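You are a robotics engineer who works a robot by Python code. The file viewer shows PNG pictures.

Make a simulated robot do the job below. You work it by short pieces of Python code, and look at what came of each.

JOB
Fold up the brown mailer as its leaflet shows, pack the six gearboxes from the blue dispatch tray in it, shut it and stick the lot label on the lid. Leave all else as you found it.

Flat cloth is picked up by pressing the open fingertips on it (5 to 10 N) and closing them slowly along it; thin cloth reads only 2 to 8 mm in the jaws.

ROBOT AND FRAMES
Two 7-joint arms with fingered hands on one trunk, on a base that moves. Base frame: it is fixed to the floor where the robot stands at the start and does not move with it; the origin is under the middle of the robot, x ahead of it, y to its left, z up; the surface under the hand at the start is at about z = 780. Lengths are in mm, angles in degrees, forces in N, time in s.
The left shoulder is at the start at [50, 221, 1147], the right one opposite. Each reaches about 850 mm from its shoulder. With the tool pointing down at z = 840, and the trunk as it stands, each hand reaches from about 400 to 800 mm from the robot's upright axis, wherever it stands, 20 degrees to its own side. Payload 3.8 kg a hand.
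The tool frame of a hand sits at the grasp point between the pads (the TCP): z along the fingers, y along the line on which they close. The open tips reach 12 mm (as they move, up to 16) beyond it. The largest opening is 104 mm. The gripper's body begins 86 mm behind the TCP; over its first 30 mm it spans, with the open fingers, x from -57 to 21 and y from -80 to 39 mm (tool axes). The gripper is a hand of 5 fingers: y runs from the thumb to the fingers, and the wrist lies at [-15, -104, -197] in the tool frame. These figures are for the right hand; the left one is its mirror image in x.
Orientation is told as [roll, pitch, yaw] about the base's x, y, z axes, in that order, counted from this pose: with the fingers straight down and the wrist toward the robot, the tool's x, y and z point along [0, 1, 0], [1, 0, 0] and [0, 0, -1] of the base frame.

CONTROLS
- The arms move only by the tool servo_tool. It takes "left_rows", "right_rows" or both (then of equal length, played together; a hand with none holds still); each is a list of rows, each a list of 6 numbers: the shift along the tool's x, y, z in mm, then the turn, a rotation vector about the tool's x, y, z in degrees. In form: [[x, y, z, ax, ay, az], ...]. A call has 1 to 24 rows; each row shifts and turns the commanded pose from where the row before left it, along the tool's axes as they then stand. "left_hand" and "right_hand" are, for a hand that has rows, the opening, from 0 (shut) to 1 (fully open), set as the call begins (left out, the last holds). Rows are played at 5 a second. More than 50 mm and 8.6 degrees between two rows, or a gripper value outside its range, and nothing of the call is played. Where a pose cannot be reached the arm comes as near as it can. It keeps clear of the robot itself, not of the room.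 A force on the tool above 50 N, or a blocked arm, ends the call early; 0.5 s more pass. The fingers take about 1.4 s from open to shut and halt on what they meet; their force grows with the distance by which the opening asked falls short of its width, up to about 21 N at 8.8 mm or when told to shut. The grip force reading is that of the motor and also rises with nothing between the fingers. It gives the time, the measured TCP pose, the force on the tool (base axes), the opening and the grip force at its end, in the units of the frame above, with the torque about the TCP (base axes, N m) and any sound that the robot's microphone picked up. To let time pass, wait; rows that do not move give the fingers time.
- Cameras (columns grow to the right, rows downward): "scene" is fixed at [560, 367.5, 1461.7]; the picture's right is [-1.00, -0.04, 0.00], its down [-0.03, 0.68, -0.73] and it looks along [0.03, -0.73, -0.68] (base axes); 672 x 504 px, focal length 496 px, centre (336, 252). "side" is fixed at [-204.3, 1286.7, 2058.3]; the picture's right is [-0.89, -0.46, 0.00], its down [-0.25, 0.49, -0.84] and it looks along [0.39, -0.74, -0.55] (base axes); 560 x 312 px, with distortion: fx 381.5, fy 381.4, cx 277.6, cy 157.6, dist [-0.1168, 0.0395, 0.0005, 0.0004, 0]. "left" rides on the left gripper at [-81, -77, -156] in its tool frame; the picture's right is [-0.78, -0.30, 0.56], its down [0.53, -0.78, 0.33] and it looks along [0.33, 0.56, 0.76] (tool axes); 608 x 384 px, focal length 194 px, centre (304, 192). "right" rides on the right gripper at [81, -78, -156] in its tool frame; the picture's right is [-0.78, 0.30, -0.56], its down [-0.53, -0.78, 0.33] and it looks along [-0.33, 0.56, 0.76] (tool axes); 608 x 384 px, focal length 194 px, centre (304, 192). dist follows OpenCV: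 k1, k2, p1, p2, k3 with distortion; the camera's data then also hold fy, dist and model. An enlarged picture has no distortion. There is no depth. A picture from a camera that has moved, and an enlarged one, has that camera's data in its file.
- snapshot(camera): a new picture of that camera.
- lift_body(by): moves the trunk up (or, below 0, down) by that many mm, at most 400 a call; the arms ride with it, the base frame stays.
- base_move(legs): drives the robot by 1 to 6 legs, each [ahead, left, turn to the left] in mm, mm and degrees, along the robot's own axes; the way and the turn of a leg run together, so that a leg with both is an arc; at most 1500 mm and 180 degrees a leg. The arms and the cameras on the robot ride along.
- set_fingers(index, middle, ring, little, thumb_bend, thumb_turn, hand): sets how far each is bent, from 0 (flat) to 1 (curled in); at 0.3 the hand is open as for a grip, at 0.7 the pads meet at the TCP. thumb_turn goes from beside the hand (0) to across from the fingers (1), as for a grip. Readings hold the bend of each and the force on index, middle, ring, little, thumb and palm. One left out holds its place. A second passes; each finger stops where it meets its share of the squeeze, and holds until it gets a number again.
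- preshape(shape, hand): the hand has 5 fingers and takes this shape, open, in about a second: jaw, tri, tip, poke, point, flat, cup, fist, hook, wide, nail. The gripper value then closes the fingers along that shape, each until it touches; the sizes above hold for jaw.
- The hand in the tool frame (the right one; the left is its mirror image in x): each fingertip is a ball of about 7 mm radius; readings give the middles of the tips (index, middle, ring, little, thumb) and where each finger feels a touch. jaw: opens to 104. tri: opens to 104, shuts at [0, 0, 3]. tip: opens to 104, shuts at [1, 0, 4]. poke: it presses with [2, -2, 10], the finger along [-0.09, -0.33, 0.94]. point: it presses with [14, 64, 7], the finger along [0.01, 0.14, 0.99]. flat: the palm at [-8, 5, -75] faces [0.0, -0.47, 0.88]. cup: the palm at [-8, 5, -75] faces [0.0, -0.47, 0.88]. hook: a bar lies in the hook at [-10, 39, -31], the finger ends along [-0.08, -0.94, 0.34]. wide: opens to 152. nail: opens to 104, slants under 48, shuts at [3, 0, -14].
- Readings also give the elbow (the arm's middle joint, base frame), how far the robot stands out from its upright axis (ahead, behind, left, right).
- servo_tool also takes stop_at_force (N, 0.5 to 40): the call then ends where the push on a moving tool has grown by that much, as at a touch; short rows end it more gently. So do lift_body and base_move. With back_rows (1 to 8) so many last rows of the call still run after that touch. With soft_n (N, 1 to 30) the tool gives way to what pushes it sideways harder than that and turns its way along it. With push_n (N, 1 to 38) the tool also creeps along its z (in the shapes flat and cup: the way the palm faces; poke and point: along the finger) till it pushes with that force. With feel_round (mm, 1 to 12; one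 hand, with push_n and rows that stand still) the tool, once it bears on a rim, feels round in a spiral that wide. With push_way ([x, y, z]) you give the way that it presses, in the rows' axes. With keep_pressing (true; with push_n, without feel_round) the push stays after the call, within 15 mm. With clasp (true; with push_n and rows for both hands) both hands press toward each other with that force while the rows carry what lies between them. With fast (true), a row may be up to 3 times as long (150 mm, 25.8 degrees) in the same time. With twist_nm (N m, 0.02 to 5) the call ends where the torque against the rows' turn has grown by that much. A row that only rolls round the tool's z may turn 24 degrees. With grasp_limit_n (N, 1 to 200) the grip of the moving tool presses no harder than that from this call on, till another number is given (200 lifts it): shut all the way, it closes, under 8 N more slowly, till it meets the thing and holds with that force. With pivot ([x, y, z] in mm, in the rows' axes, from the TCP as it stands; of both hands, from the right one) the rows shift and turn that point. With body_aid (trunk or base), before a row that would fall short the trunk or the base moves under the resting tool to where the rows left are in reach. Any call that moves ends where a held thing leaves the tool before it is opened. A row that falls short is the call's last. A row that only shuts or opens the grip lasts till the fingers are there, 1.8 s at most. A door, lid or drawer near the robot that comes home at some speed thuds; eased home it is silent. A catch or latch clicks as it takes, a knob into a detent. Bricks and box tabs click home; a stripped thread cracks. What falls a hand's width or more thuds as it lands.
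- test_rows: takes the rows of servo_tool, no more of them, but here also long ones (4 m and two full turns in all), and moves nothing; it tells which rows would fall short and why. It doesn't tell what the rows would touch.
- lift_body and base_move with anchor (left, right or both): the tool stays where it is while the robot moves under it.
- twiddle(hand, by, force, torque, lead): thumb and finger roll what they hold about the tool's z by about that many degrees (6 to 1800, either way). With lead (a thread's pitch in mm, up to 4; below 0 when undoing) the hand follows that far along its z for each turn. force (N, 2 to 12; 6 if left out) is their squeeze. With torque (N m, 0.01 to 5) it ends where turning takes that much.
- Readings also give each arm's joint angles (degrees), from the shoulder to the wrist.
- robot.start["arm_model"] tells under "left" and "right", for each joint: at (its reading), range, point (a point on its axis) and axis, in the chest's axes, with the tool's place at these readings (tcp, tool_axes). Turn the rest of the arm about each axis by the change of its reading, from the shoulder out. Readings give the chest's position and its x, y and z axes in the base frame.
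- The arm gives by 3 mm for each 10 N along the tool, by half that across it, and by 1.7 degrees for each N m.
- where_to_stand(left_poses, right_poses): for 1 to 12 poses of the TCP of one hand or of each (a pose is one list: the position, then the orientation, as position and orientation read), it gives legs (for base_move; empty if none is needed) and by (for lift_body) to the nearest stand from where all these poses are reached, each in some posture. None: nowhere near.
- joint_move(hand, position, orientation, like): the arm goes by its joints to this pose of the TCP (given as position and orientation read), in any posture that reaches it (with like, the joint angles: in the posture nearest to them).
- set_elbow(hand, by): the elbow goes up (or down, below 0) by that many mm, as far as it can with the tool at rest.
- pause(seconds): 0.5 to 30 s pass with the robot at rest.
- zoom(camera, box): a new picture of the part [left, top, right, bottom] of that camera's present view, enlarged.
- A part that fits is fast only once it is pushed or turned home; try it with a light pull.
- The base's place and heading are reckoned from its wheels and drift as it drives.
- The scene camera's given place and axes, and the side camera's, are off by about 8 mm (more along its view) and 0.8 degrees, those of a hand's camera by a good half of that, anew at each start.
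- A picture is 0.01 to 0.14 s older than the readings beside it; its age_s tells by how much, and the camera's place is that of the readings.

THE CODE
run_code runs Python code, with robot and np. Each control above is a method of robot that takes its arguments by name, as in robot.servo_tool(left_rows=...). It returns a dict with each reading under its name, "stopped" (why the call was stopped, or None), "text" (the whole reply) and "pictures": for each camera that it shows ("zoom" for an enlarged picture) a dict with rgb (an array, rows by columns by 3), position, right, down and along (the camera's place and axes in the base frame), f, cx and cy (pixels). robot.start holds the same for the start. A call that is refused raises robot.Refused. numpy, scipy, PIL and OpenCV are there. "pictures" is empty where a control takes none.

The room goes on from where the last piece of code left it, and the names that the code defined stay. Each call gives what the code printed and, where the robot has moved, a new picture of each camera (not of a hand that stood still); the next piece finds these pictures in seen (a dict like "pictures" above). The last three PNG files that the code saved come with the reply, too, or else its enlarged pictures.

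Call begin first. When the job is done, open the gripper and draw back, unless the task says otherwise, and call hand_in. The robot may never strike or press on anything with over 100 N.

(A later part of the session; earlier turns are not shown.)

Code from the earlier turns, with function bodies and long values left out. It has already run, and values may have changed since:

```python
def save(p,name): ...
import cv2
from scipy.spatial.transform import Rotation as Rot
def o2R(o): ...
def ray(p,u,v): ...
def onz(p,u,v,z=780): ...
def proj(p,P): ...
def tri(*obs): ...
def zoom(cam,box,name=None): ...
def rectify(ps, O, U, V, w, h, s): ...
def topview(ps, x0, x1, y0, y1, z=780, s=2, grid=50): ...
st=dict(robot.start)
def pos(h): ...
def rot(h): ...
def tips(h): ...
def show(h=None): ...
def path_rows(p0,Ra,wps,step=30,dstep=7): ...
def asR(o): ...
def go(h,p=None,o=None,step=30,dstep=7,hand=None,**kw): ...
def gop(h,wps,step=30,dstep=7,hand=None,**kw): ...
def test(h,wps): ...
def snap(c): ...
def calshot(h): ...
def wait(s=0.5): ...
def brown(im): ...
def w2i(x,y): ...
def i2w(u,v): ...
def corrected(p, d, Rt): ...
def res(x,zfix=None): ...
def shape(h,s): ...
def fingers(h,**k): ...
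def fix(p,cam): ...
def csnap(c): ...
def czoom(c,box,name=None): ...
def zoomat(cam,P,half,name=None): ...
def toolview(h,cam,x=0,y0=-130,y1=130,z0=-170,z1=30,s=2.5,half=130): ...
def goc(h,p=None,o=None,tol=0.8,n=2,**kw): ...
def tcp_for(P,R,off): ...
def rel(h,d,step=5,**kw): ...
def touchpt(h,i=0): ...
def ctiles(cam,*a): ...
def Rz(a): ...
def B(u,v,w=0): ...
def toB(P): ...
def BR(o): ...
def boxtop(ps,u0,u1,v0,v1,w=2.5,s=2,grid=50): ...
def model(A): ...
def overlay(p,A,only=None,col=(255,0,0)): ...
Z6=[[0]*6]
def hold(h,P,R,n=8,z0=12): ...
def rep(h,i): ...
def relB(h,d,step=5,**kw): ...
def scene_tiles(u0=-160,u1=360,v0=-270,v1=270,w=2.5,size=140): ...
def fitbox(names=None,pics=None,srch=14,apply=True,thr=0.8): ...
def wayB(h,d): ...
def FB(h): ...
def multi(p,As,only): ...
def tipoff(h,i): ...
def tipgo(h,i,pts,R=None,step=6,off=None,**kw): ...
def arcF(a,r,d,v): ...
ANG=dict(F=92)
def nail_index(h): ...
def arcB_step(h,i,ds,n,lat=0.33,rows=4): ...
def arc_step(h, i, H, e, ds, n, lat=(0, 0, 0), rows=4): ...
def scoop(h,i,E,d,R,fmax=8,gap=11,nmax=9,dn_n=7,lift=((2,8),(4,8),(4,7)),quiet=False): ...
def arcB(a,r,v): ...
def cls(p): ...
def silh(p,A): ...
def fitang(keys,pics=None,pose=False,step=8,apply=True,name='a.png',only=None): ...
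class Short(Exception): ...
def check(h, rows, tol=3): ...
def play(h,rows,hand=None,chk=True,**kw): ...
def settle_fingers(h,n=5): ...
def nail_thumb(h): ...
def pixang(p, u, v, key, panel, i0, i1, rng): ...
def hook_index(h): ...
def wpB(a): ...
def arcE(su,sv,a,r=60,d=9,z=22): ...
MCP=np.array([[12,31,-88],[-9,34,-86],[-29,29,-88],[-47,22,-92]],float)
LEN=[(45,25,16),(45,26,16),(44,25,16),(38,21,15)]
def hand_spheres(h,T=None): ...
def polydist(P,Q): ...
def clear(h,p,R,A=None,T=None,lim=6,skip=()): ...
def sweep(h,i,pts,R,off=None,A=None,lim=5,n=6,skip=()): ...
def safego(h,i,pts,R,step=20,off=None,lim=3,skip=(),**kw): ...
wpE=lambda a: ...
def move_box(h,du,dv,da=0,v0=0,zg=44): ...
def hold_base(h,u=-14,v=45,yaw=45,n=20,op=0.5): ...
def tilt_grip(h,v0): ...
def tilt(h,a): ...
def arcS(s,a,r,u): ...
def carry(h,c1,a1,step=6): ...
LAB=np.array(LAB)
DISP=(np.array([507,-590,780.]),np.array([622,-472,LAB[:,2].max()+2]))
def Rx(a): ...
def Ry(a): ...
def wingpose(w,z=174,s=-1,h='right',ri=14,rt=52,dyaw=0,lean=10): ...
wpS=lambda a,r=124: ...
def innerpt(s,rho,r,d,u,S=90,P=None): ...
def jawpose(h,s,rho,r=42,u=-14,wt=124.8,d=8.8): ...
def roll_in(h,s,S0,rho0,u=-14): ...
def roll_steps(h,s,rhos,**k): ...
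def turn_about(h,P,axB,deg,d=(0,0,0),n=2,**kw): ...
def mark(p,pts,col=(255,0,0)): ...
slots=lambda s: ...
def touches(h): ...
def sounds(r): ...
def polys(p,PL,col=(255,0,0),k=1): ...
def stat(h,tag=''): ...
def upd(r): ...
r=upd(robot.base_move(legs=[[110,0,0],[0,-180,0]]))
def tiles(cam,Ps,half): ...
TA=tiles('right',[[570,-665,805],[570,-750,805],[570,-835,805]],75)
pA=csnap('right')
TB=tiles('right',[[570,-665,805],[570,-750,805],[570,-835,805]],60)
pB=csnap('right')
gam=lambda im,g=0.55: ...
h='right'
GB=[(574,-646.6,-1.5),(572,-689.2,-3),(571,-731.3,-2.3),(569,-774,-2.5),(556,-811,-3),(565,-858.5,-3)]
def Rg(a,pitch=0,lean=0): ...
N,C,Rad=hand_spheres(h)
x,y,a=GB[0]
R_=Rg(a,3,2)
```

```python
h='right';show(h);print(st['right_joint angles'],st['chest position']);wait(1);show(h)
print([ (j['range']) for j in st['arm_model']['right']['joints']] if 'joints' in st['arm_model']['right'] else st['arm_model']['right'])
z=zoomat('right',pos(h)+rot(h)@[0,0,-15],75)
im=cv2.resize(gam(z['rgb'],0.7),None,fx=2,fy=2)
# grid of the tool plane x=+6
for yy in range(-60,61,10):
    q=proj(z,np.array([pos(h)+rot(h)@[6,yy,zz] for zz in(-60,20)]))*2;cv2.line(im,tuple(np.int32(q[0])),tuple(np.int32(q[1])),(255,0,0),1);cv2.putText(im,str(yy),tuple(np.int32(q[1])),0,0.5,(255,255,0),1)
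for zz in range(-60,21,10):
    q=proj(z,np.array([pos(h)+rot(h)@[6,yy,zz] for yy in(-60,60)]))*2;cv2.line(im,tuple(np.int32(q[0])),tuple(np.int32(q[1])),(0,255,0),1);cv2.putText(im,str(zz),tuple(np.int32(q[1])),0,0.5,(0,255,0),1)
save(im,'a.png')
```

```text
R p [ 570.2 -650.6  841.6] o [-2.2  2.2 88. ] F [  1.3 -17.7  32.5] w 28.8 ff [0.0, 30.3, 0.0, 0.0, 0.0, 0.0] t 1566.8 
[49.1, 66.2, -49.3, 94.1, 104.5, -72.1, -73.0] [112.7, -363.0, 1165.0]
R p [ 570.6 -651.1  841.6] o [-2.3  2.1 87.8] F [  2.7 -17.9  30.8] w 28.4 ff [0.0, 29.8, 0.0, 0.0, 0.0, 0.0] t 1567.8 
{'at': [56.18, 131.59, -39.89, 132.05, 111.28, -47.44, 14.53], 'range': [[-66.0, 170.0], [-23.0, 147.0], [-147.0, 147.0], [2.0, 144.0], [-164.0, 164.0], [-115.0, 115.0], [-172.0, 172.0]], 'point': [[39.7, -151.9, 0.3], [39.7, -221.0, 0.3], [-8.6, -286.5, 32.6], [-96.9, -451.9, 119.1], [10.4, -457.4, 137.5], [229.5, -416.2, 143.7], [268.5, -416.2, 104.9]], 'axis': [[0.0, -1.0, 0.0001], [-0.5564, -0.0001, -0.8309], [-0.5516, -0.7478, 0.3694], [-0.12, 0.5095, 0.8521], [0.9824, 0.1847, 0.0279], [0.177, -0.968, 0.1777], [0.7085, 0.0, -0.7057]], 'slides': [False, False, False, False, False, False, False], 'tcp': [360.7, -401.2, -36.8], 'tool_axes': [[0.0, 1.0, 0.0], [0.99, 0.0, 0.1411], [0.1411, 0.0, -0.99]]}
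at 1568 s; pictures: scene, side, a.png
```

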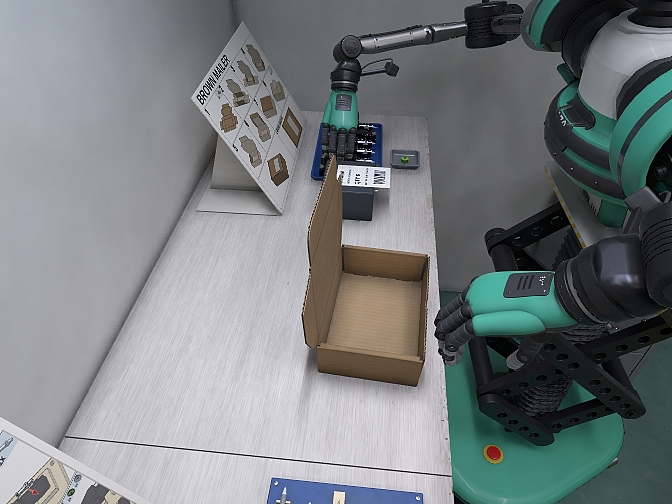

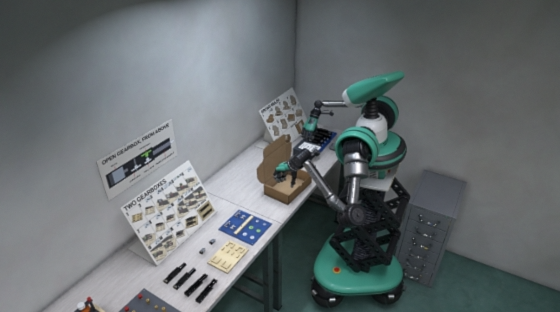

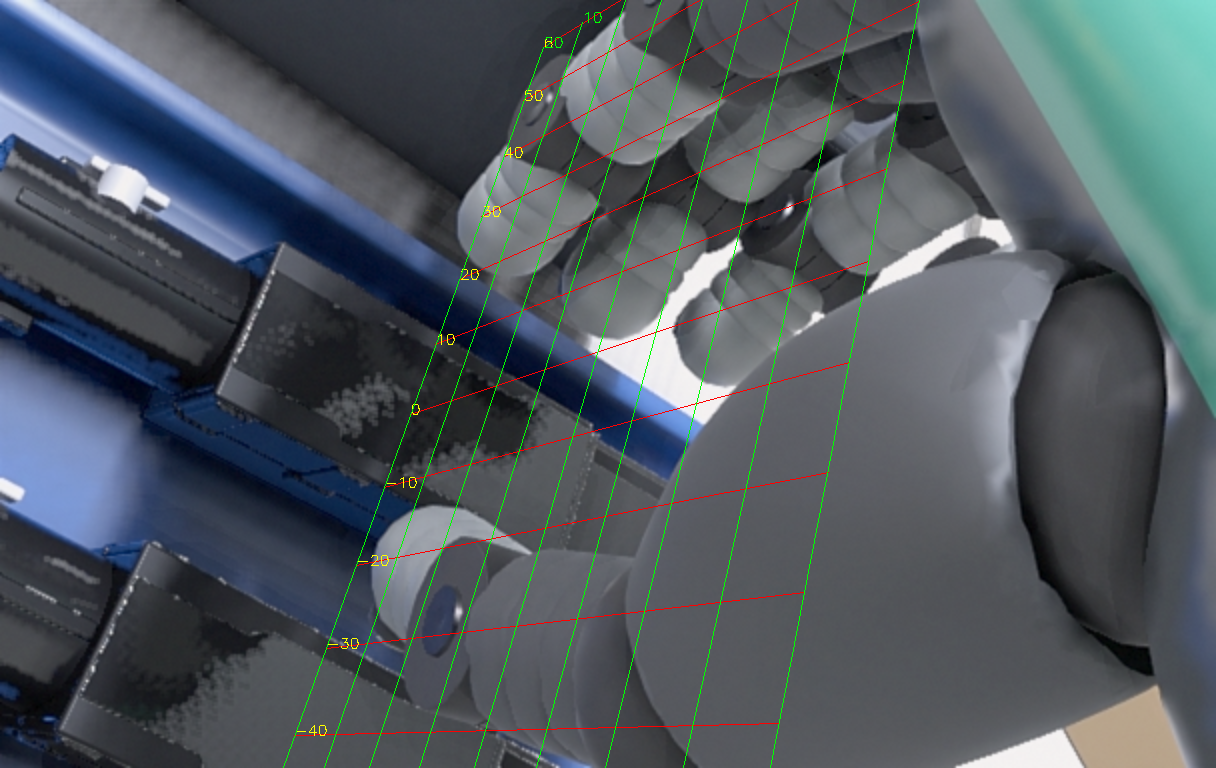

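```python
h='right';print(st.get('right_touch'),touchpt(h,1))
rel(h,[0,-6,12],6);show(h);rel(h,[0,-4,25],10);show(h)
print(MCP,LEN,st['right_bend'],st['right_fingertips'])
zd=zoomat('scene',[560,-540,830],60)
im=zd['rgb'].copy()
print(LAB)
q=proj(zd,np.array([np.r_[x[:2],855] for x in LAB]));cv2.polylines(im,[np.int32(q)],True,(255,0,0),1)
save(im,'a.png')
```

```text
[None, [-10.9, 49.8, -16.3], None, None, None] [ 582.8 -601.2  856.5]
R p [ 569.9 -653.9  841.8] o [-1.2  3.9 88.3] F [ 3.8 -8.8 11.3] w 29.3 ff [0.0, 11.7, 0.0, 0.0, 0.1, 0.0] t 1568.8 
R p [ 567.8 -655.3  861.8] o [-0.7  5.2 89.1] F [ 0.4 -1.  -0.7] w 28.2 ff [0.0, 0.0, 0.0, 0.0, 0.0, 0.0] t 1569.9 
[[ 12.  31. -88.]
 [ -9.  34. -86.]
 [-29.  29. -88.]
 [-47.  22. -92.]] [(45, 25, 16), (45, 26, 16), (44, 25, 16), (38, 21, 15)] [0.58, 0.57, 0.58, 0.58, 0.59, 1.0] [[6.6, 22.0, 4.3], [-10.0, 23.3, 4.6], [-27.7, 23.0, 0.4], [-43.0, 24.6, -11.6], [0.4, -23.1, 3.4]]
[[ 589.1 -502.8  855.2]
 [ 584.1 -579.6  853.7]
 [ 470.8 -570.   855.5]
 [ 475.6 -495.5  854.9]]
at 1570 s; pictures: scene, right, side, a.png
```

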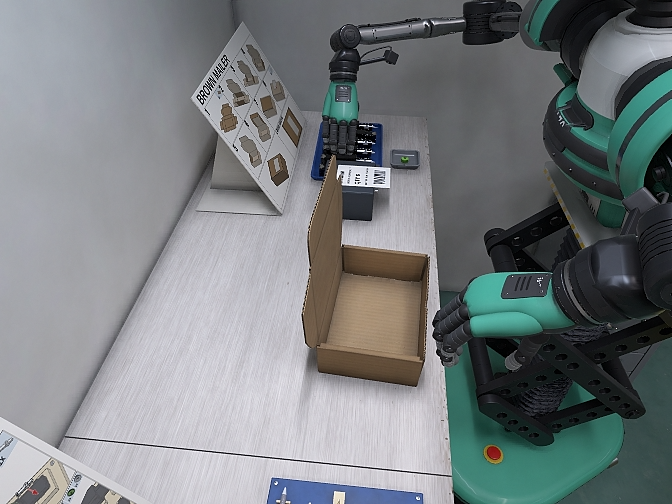

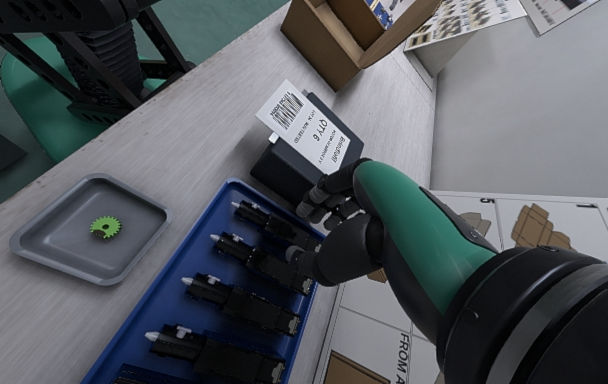

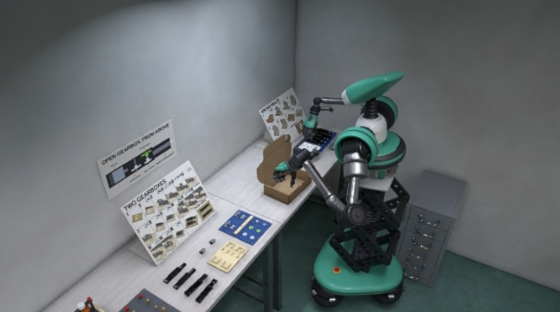

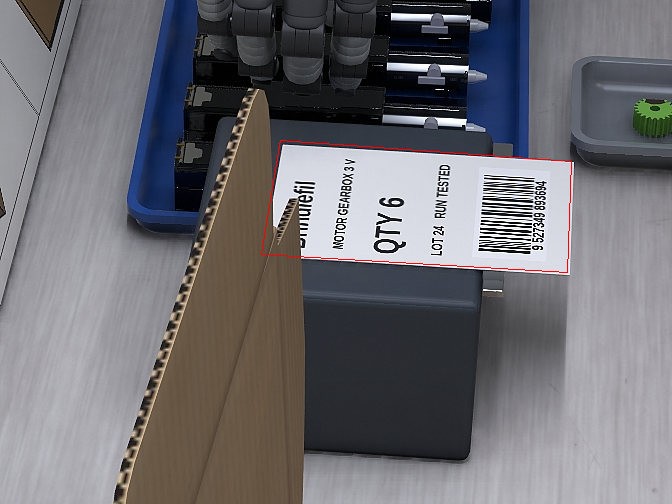

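```python
h='right'
rel(h,[0,0,80],20);gop(h,[([500,-560,1020],[0,0,20]),([470,-450,1060],[0,0,0])],40)
ims=[];ZS=[]
for op in(0.29,):
    play(h,Z6*3,hand=op);wait(0.5)
    z=zoomat('right',pos(h)+rot(h)@[0,10,-35],105);zs=zoomat('scene',pos(h)+rot(h)@[0,-10,-50],60)
    ZS.append((z,zs,pos(h),rot(h),np.array(st['right_fingertips'])))
save(cv2.resize(gam(z['rgb'],0.6),None,fx=2,fy=2),'a.png');save(cv2.resize(gam(zs['rgb'],0.7),None,fx=2,fy=2),'b.png')
```

```text
Traceback (most recent call last):
  File "code135", line 2, in <module>
    rel(h,[0,0,80],20);gop(h,[([500,-560,1020],[0,0,20]),([470,-450,1060],[0,0,0])],40)
                       ~~~^^^^^^^^^^^^^^^^^^^^^^^^^^^^^^^^^^^^^^^^^^^^^^^^^^^^^^^^^^^^^
  File "code6", line 46, in gop
    r=play(h,rows,hand,**kw)
  File "code46", line 13, in play
    if chk and np.abs(rows[i:i+24]).sum()>3: check(h,rows[i:i+24])
                                             ~~~~~^^^^^^^^^^^^^^^^
  File "code46", line 9, in check
    if not m or max(m)>tol: raise Short(t.split('\n')[0])
                            ^^^^^^^^^^^^^^^^^^^^^^^^^^^^^
Short: right hand would fall short: row 12 (row 12: joint 4 at its end (1 is at the shoulder); short by 21.0 mm and 3.0 degrees; another posture of the arm reaches the last pose; with body_aid the robot looks for a place from which the rows are in reach)
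at 1571 s; pictures: scene, right, side
```

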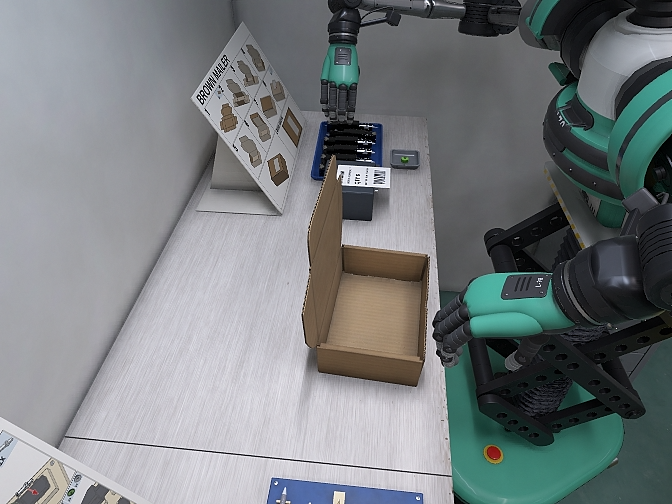

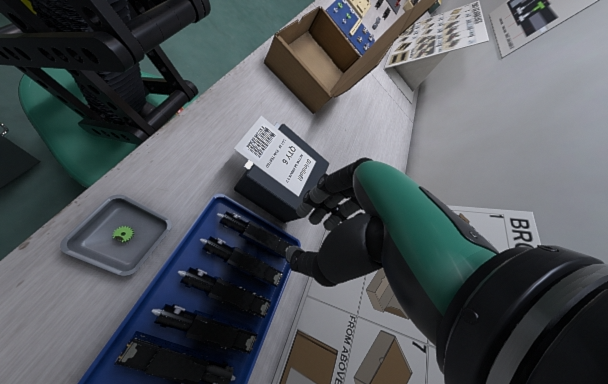

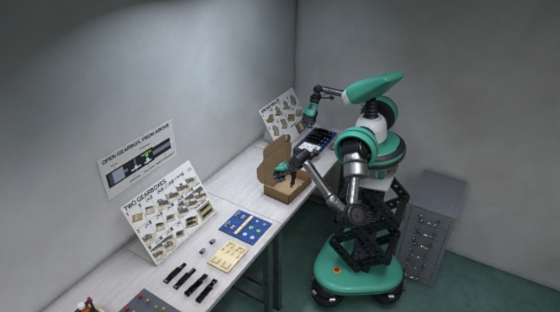

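```python
h='right'
gop(h,[([580,-560,1000],[10,0,35]),([570,-500,1010],[27,0,0])],40)
def sideview(h,k=5):
    zs=zoomat('scene',pos(h)+rot(h)@[0,-5,-50],56)
    # rectify on the tool plane x=+6
    O=pos(h)+rot(h)@[6,90,-130];im=gam(rectify([zs],O,-rot(h)[:,1],rot(h)[:,2],180,150,k).copy(),0.6)
    for yy in range(-80,90,10):
        for zz in range(-120,21,10): cv2.drawMarker(im,(int((90-yy)*k),int((zz+130)*k)),(255,0,0),0,5,1)
        cv2.putText(im,str(yy),(int((90-yy)*k)-10,12),0,0.4,(255,0,0),1)
    for zz in range(-120,21,10): cv2.putText(im,str(zz),(0,int((zz+130)*k)+4),0,0.4,(255,0,0),1)
    for t in st[h+'_fingertips']: cv2.circle(im,(int((90-t[1])*k),int((t[2]+130)*k)),7*k,(0,255,0),1)
    return im
ims=[]
for op in(0.29,0.6):
    play(h,Z6*3,hand=op);wait(0.5);ims.append(sideview(h));print(st['right_fingertips'],st['right_bend'])
save(np.hstack(ims),'a.png')
```

```text
[[6.6, 22.0, 4.3], [-11.7, 21.4, 5.7], [-27.7, 23.0, 0.4], [-43.0, 24.6, -11.6], [0.4, -23.1, 3.4]] [0.58, 0.58, 0.58, 0.58, 0.59, 1.0]
[[5.5, 38.2, 3.8], [-10.7, 37.8, 3.9], [-27.8, 39.5, 1.1], [-42.9, 41.0, -12.3], [0.1, -40.2, 3.5]] [0.46, 0.46, 0.46, 0.46, 0.46, 1.0]
at 1577 s; pictures: scene, right, side, a.png
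```

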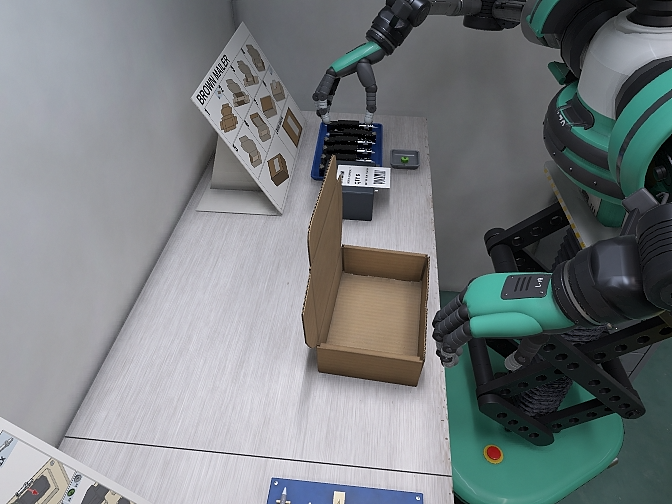

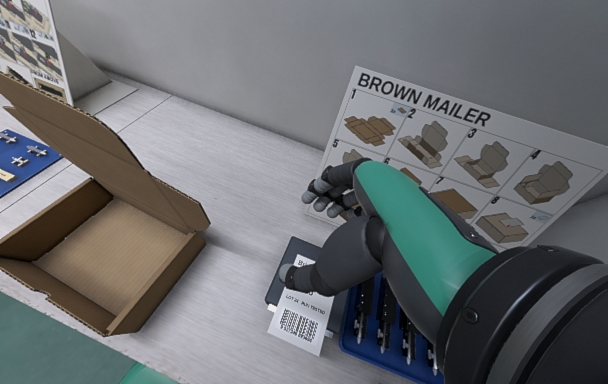

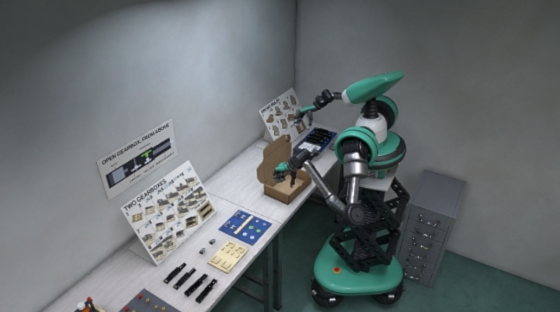

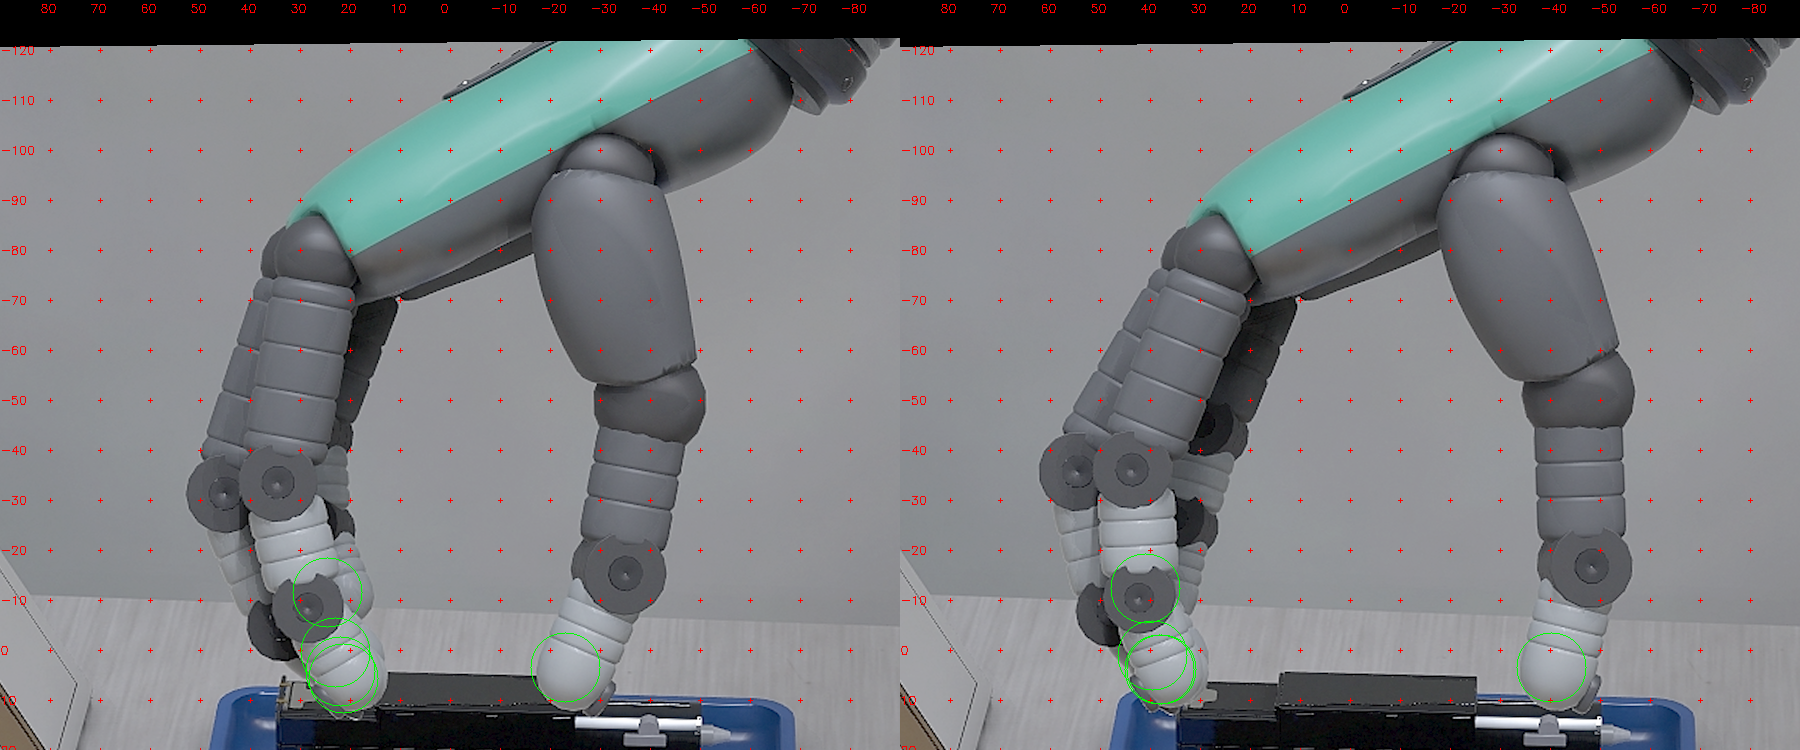

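```python
h='right'
MCP=np.array([[12,29,-79.],[-9,31,-77],[-29,26,-79],[-47,17,-83]]);LEN=[(46,25,15.5),(48.5,29.5,16),(46,27,15.5),(38,21,15)]
def hand_spheres(h,T=None):
    T=np.array(st[h+'_fingertips'] if T is None else T,float).copy();sx=1 if h=='right' else -1;T[:,0]*=sx
    S=[]
    def cap(n,a,b,ra,rb):
        k=max(2,int(np.linalg.norm(np.subtract(b,a))/6)+1)
        for t in np.linspace(0,1,k): S.append((n,np.array(a)*(1-t)+np.array(b)*t,ra*(1-t)+rb*t))
    for i,n in enumerate(('index','middle','ring','little')):
        l1,l2,l3=LEN[i];d=T[i]-MCP[i];D=np.hypot(d[1],d[2])
        qs=np.radians(np.arange(18,111,1.));E=np.c_[l1+l2*np.cos(qs)+l3*np.cos(1.9*qs),l2*np.sin(qs)+l3*np.sin(1.9*qs)]
        k=np.argmin(abs(np.linalg.norm(E,axis=1)-D));q=qs[k];a=np.arctan2(d[2],d[1])-np.arctan2(E[k,1],E[k,0])
        P=MCP[i]+[d[0]*.5,l1*np.cos(a),l1*np.sin(a)];Dp=P+[d[0]*.3,l2*np.cos(a+q),l2*np.sin(a+q)]
        cap(n,MCP[i],P,9,8.5);cap(n,P,Dp,8,7.3);cap(n+'_tip',Dp,T[i],7.2,7.2)
        cap('palm',MCP[i]+[0,-6,-4],[-15+(MCP[i][0]+17)*.55,-48,-114],11,18)
    C=np.array([8,-29,-95.]);d=T[4]-C;D=np.hypot(d[1],d[2])
    qs=np.radians(np.arange(10,80,1.));E=np.c_[46+35*np.cos(qs)+21*np.cos(2.2*qs),35*np.sin(qs)+21*np.sin(2.2*qs)]
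    k=np.argmin(abs(np.linalg.norm(E,axis=1)-D));q=qs[k];a=np.arctan2(d[2],d[1])+np.arctan2(E[k,1],E[k,0])
    M=C+[d[0]*.45,46*np.cos(a),46*np.sin(a)];I=M+[d[0]*.35,35*np.cos(a-q),35*np.sin(a-q)]
    cap('thumb',C,M,15,11.5);cap('thumb',M,I,10,8.5);cap('thumb_tip',I,T[4],8.2,8)
    cap('wrist',[-15,-72,-140],[-15,-104,-197],36,45)
    cap('cam',[25,-95,-185],[81,-82,-163],8,8);S.append(('cam',np.array([85,-85,-166.]),24))
    return [s[0] for s in S],np.array([s[1] for s in S])*[sx,1,1],np.array([s[2] for s in S])
def sideview2(h,k=4):
    im=sideview(h,k);N,C,Rad=hand_spheres(h)
    for n,c,r_ in zip(N,C,Rad):
        if n.split('_')[0] in('index','middle','thumb'): cv2.circle(im,(int((92-c[1])*k),int((c[2]+130)*k)),int(r_*k),(0,255,255) if n[0]!='m' else (255,255,0),1)
    return im
ims=[];play(h,Z6*3,hand=0.29);wait(.5);ims.append(sideview2(h))
shape(h,'tip');settle_fingers(h);play(h,Z6*3,hand=0.26);wait(.5);ims.append(sideview2(h));print(st['right_fingertips'],st['right_width'])
save(np.hstack(ims),'a.png')
DISP=(np.array([500.,-603,780]),np.array([622,-472,857.5]))
```

```text
[[0.6, 19.7, 4.2], [-9.0, -3.9, -47.5], [-25.2, -7.2, -55.3], [-35.7, -7.9, -60.4], [-0.5, -20.4, 2.4]] 27.4
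at 1584 s; pictures: scene, right, side, a.png
```

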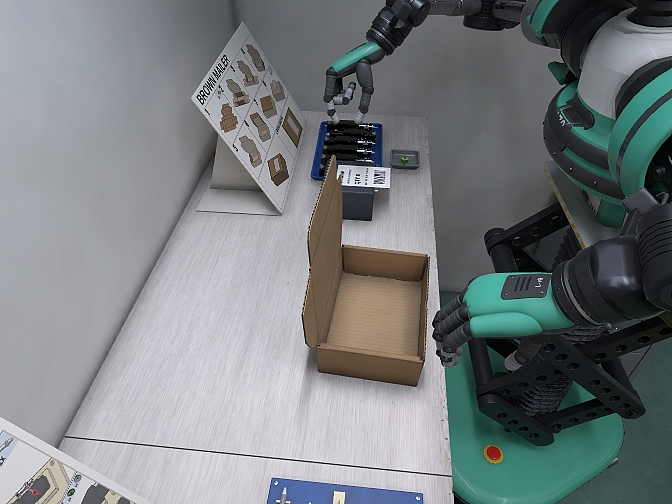

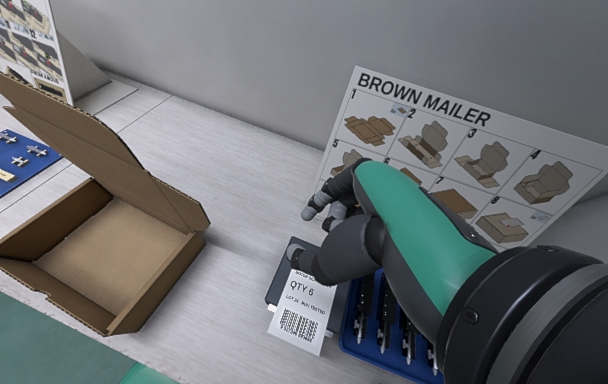

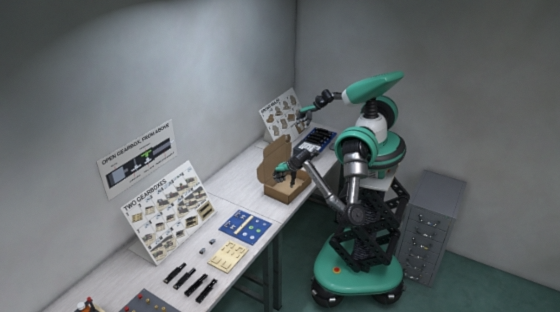

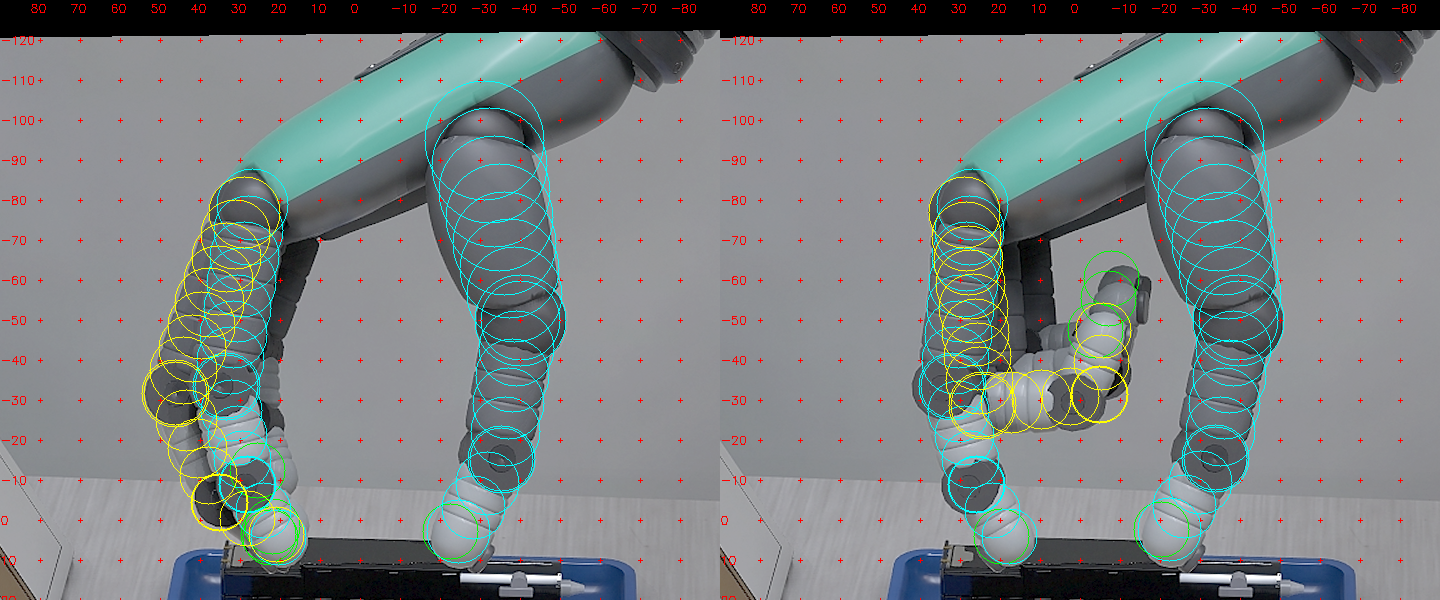

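```python
h='right'
def gs(h,p,R=None,step=5,f=2.5,n=1,tol=0.8):
    # guarded, closed-loop move
    R=rot(h) if R is None else R;p=np.array(p,float)
    for i in range(n+1):
        r=go(h,p,R,step=step,stop_at_force=f)
        if r['stopped'] or max(st[h+'_finger forces'])>f and st[h+'_gripper_force']<2: print('  touch',st[h+'_finger forces'],st[h+'_force'],pos(h));return False
        if np.linalg.norm(pos(h)-p)<tol and Rot.from_matrix(rot(h).T@R).magnitude()<0.008: break
    return True
x,y,a=GB[1];R_=Rg(a,0,0)
play(h,Z6*3,hand=0.03)
gop(h,[([580,-560,1000],[10,0,35]),([x,y,920],R_)],40);goc(h,[x,y,880],R_,n=1);gs(h,[x,y,832],R_)
rel(h,[0,0,-20],1,stop_at_force=1.5);show(h);print(tips(h)[[0,4]] if isinstance(tips(h),np.ndarray) else tips(h),touchpt(h,0),touchpt(h,4))
rel(h,[0,0,25],8);play(h,Z6*3,hand=0.26)
zz=zoomat('right',[572,-668,810],70)
save(gam(topview([zz],490,640,-720,-590,810,6,10),0.6),'a.png')
```

```text
R p [ 572.8 -688.8  822.6] o [-0.1 -0.1 87. ] F [ 0.2 -0.6  1.3] w 3.2 ff [1.0, 0.0, 0.0, 0.0, 0.1, 0.0] t 1596.7 STOP stopped in row 12 (right hand): the force on the tool changed by as much as was asked; the commanded pose now lies on the row's line, as far along as the tool got
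[[ 572.2 -681.1  819.1]
 [ 571.5 -697.4  819.4]] [ 569.9 -677.8  810.2] None
at 1599 s; pictures: scene, right, side, a.png
```

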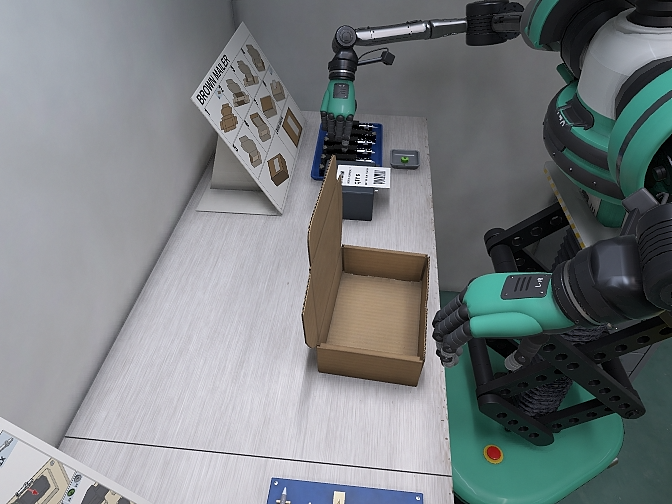

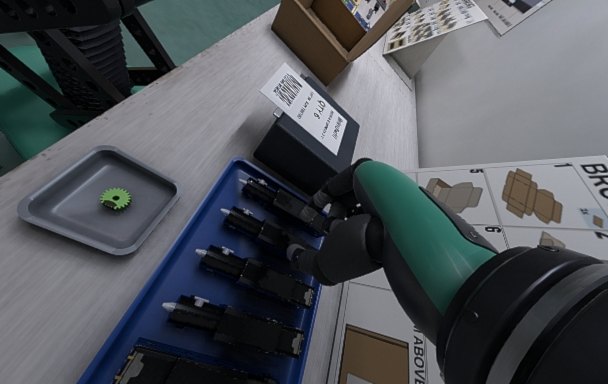

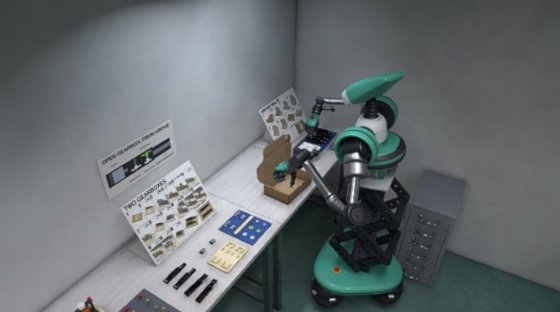

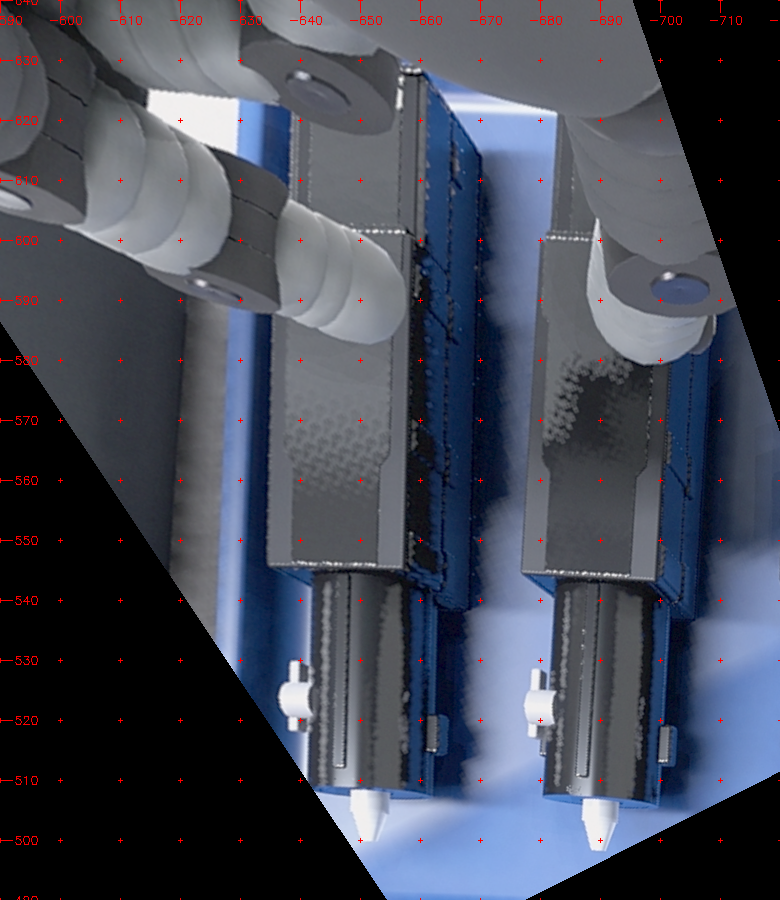

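```python
h='right';x,y,a=577,-646.8,-1.5;R_=Rg(a,0,0)
goc(h,[x,y-8,880],R_,n=0,step=15)
ok=gs(h,[x,y,850],R_) and gs(h,[x,y,826],R_) and gs(h,[x,y,807],R_,step=2,f=2,n=0)
show(h);print(ok,tips(h)[[0,4]])
save(gam(cv2.resize(zoomat('right',[x,y,810],60)['rgb'],None,fx=1.5,fy=1.5),0.7),'a.png')
```

```text
R p [ 575.8 -647.5  806.8] o [ 0.3 -0.1 88.5] F [-0.4  0.   1.4] w 26.1 ff [0.0, 0.0, 0.1, 0.0, 0.2, 0.0] t 1607.3 
True [[ 576.  -627.6  802.8]
 [ 575.5 -668.5  803.7]]
at 1607 s; pictures: scene, right, side, a.png
```

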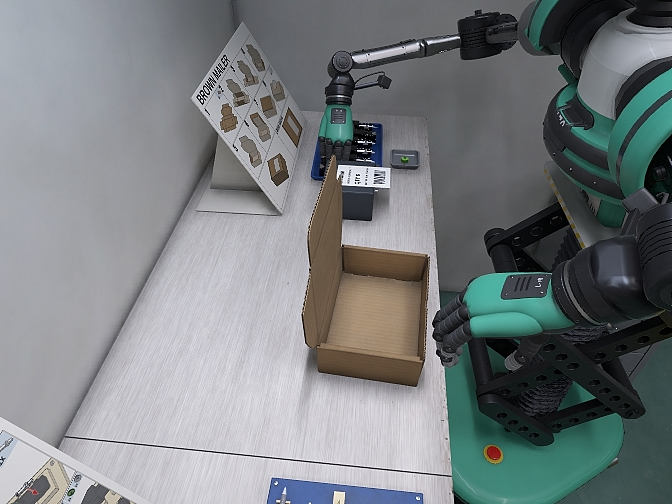

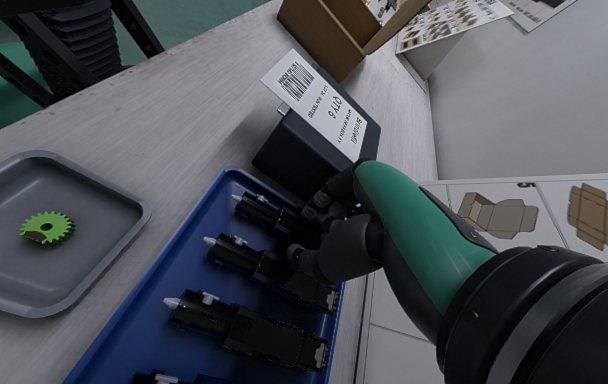

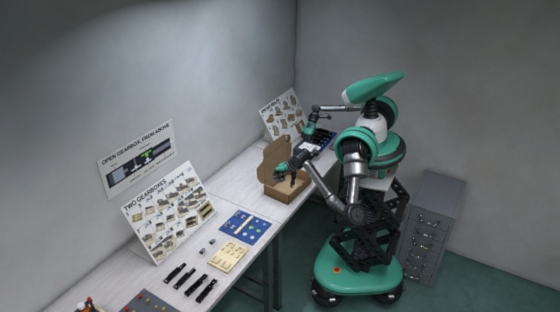

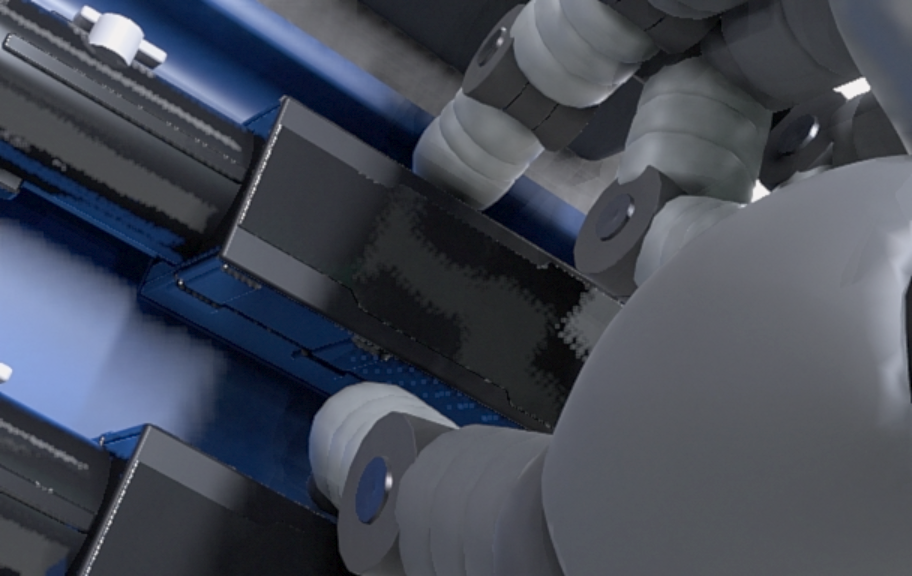

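```python
h='right'
r=play(h,Z6*4,hand=0.0,grasp_limit_n=12);show(h);print(st.get('right_touch'))
rel(h,[0,-1,15],3);show(h)
rel(h,[0,-6,45],6);r=wait(1.5);show(h);print(st.get('right_mean force'),st['right_torque'])
save(gam(cv2.resize(zoomat('right',pos(h),110)['rgb'],None,fx=1.5,fy=1.5),0.7),'a.png');save(zoomat('scene',pos(h),56),'b.png')
```

```text
R p [ 575.9 -647.4  806.8] o [ 0.3 -0.1 88.6] F [-0.4 -1.2  0.2] w 19.7 ff [9.9, 0.0, 0.1, 0.0, 9.8, 0.0] t 1609.0 
[[0.8, 11.8, 3.8], None, None, None, [-0.1, -12.0, 2.3]]
R p [ 576.8 -648.1  822.9] o [ 0.3 -0.1 88.6] F [ 0.3  0.6 -0.4] w 19.7 ff [10.0, 0.1, 0.0, 0.1, 10.0, 0.1] t 1610.6 
R p [ 577.2 -655.6  867.5] o [ 0.3 -0.1 88.6] F [ 0.2  0.1 -0.2] w 19.2 ff [10.2, 0.0, 0.0, 0.0, 10.2, 0.1] t 1614.1 
[0.02, 0.04, -0.24] [0.02, 0.0, 0.04]
at 1614 s; pictures: scene, right, side, a.png, b.png
```

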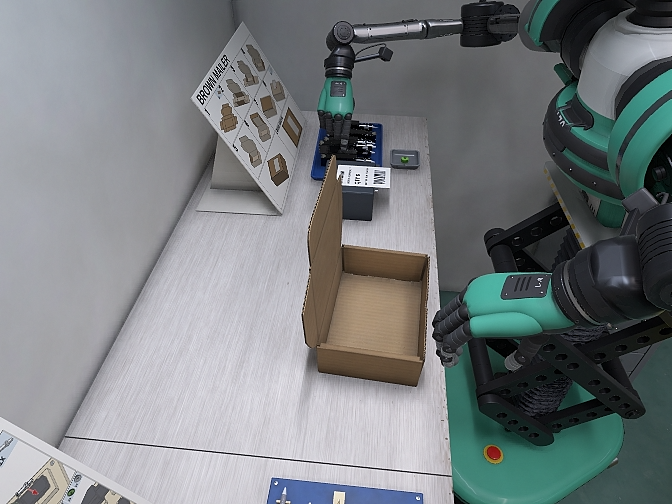

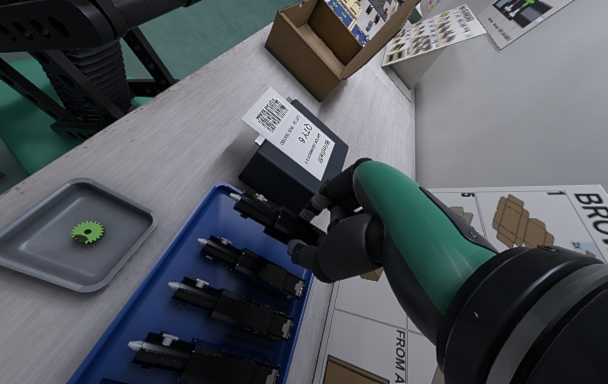

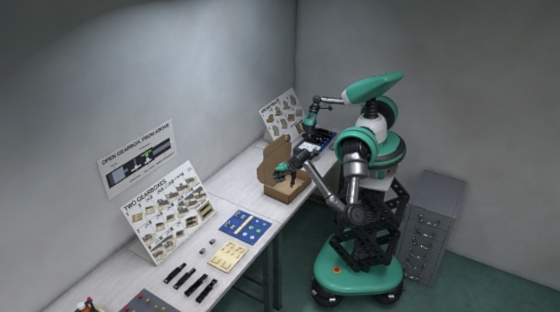

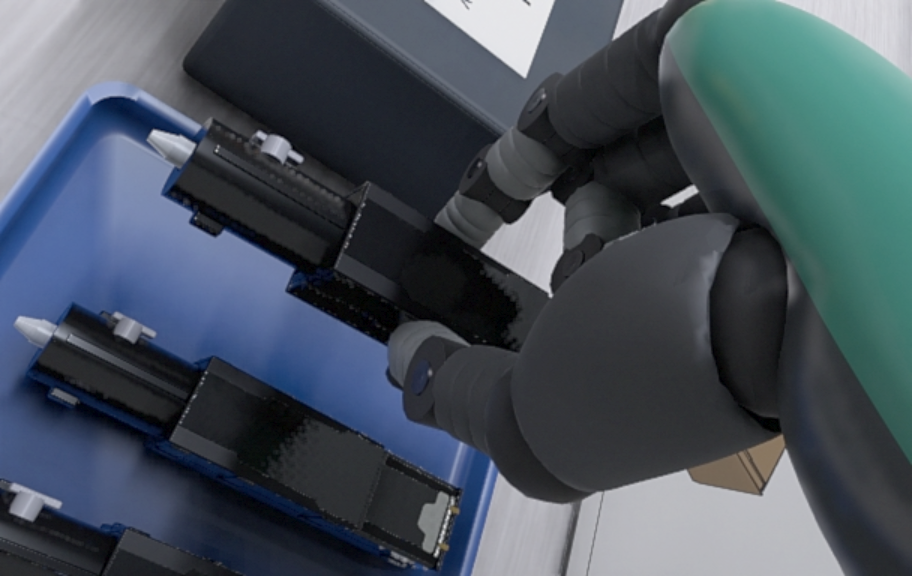

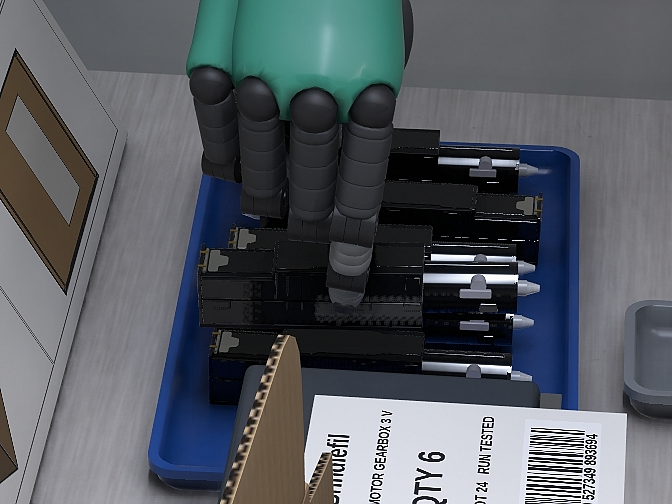

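```python
h='right';Rb=BR([0,0,90])
gop(h,[([577,-655,935],rot(h)),(B(0,-220,155),Rb),(B(-5,-54,150),Rb)],25);show(h);wait(0.5)
print(clear(h,B(17,-54,25),Rb,lim=10,skip=('base',)))
zr=zoomat('right',B(-30,0,30),170)
save(cv2.resize(overlay(zr,ANG,only=['F','B','Sl','Sr','Il','Ir','base']),None,fx=2,fy=2),'a.png')
save(overlay(zoomat('left',B(0,0,50),120),ANG),'b.png')
```

```text
gop right err 4.4 None
R p [ 498.8 -247.6  928.9] o [-0.1 -0.2 82.1] F [ 0.3 -0.1 -0.5] w 19.2 ff [10.3, 0.1, 0.0, 0.0, 10.2, 0.0] t 1618.8 
little/L:8 palm/L:6 thumb/Ir:7
at 1619 s; pictures: scene, right, side, a.png, b.png
```

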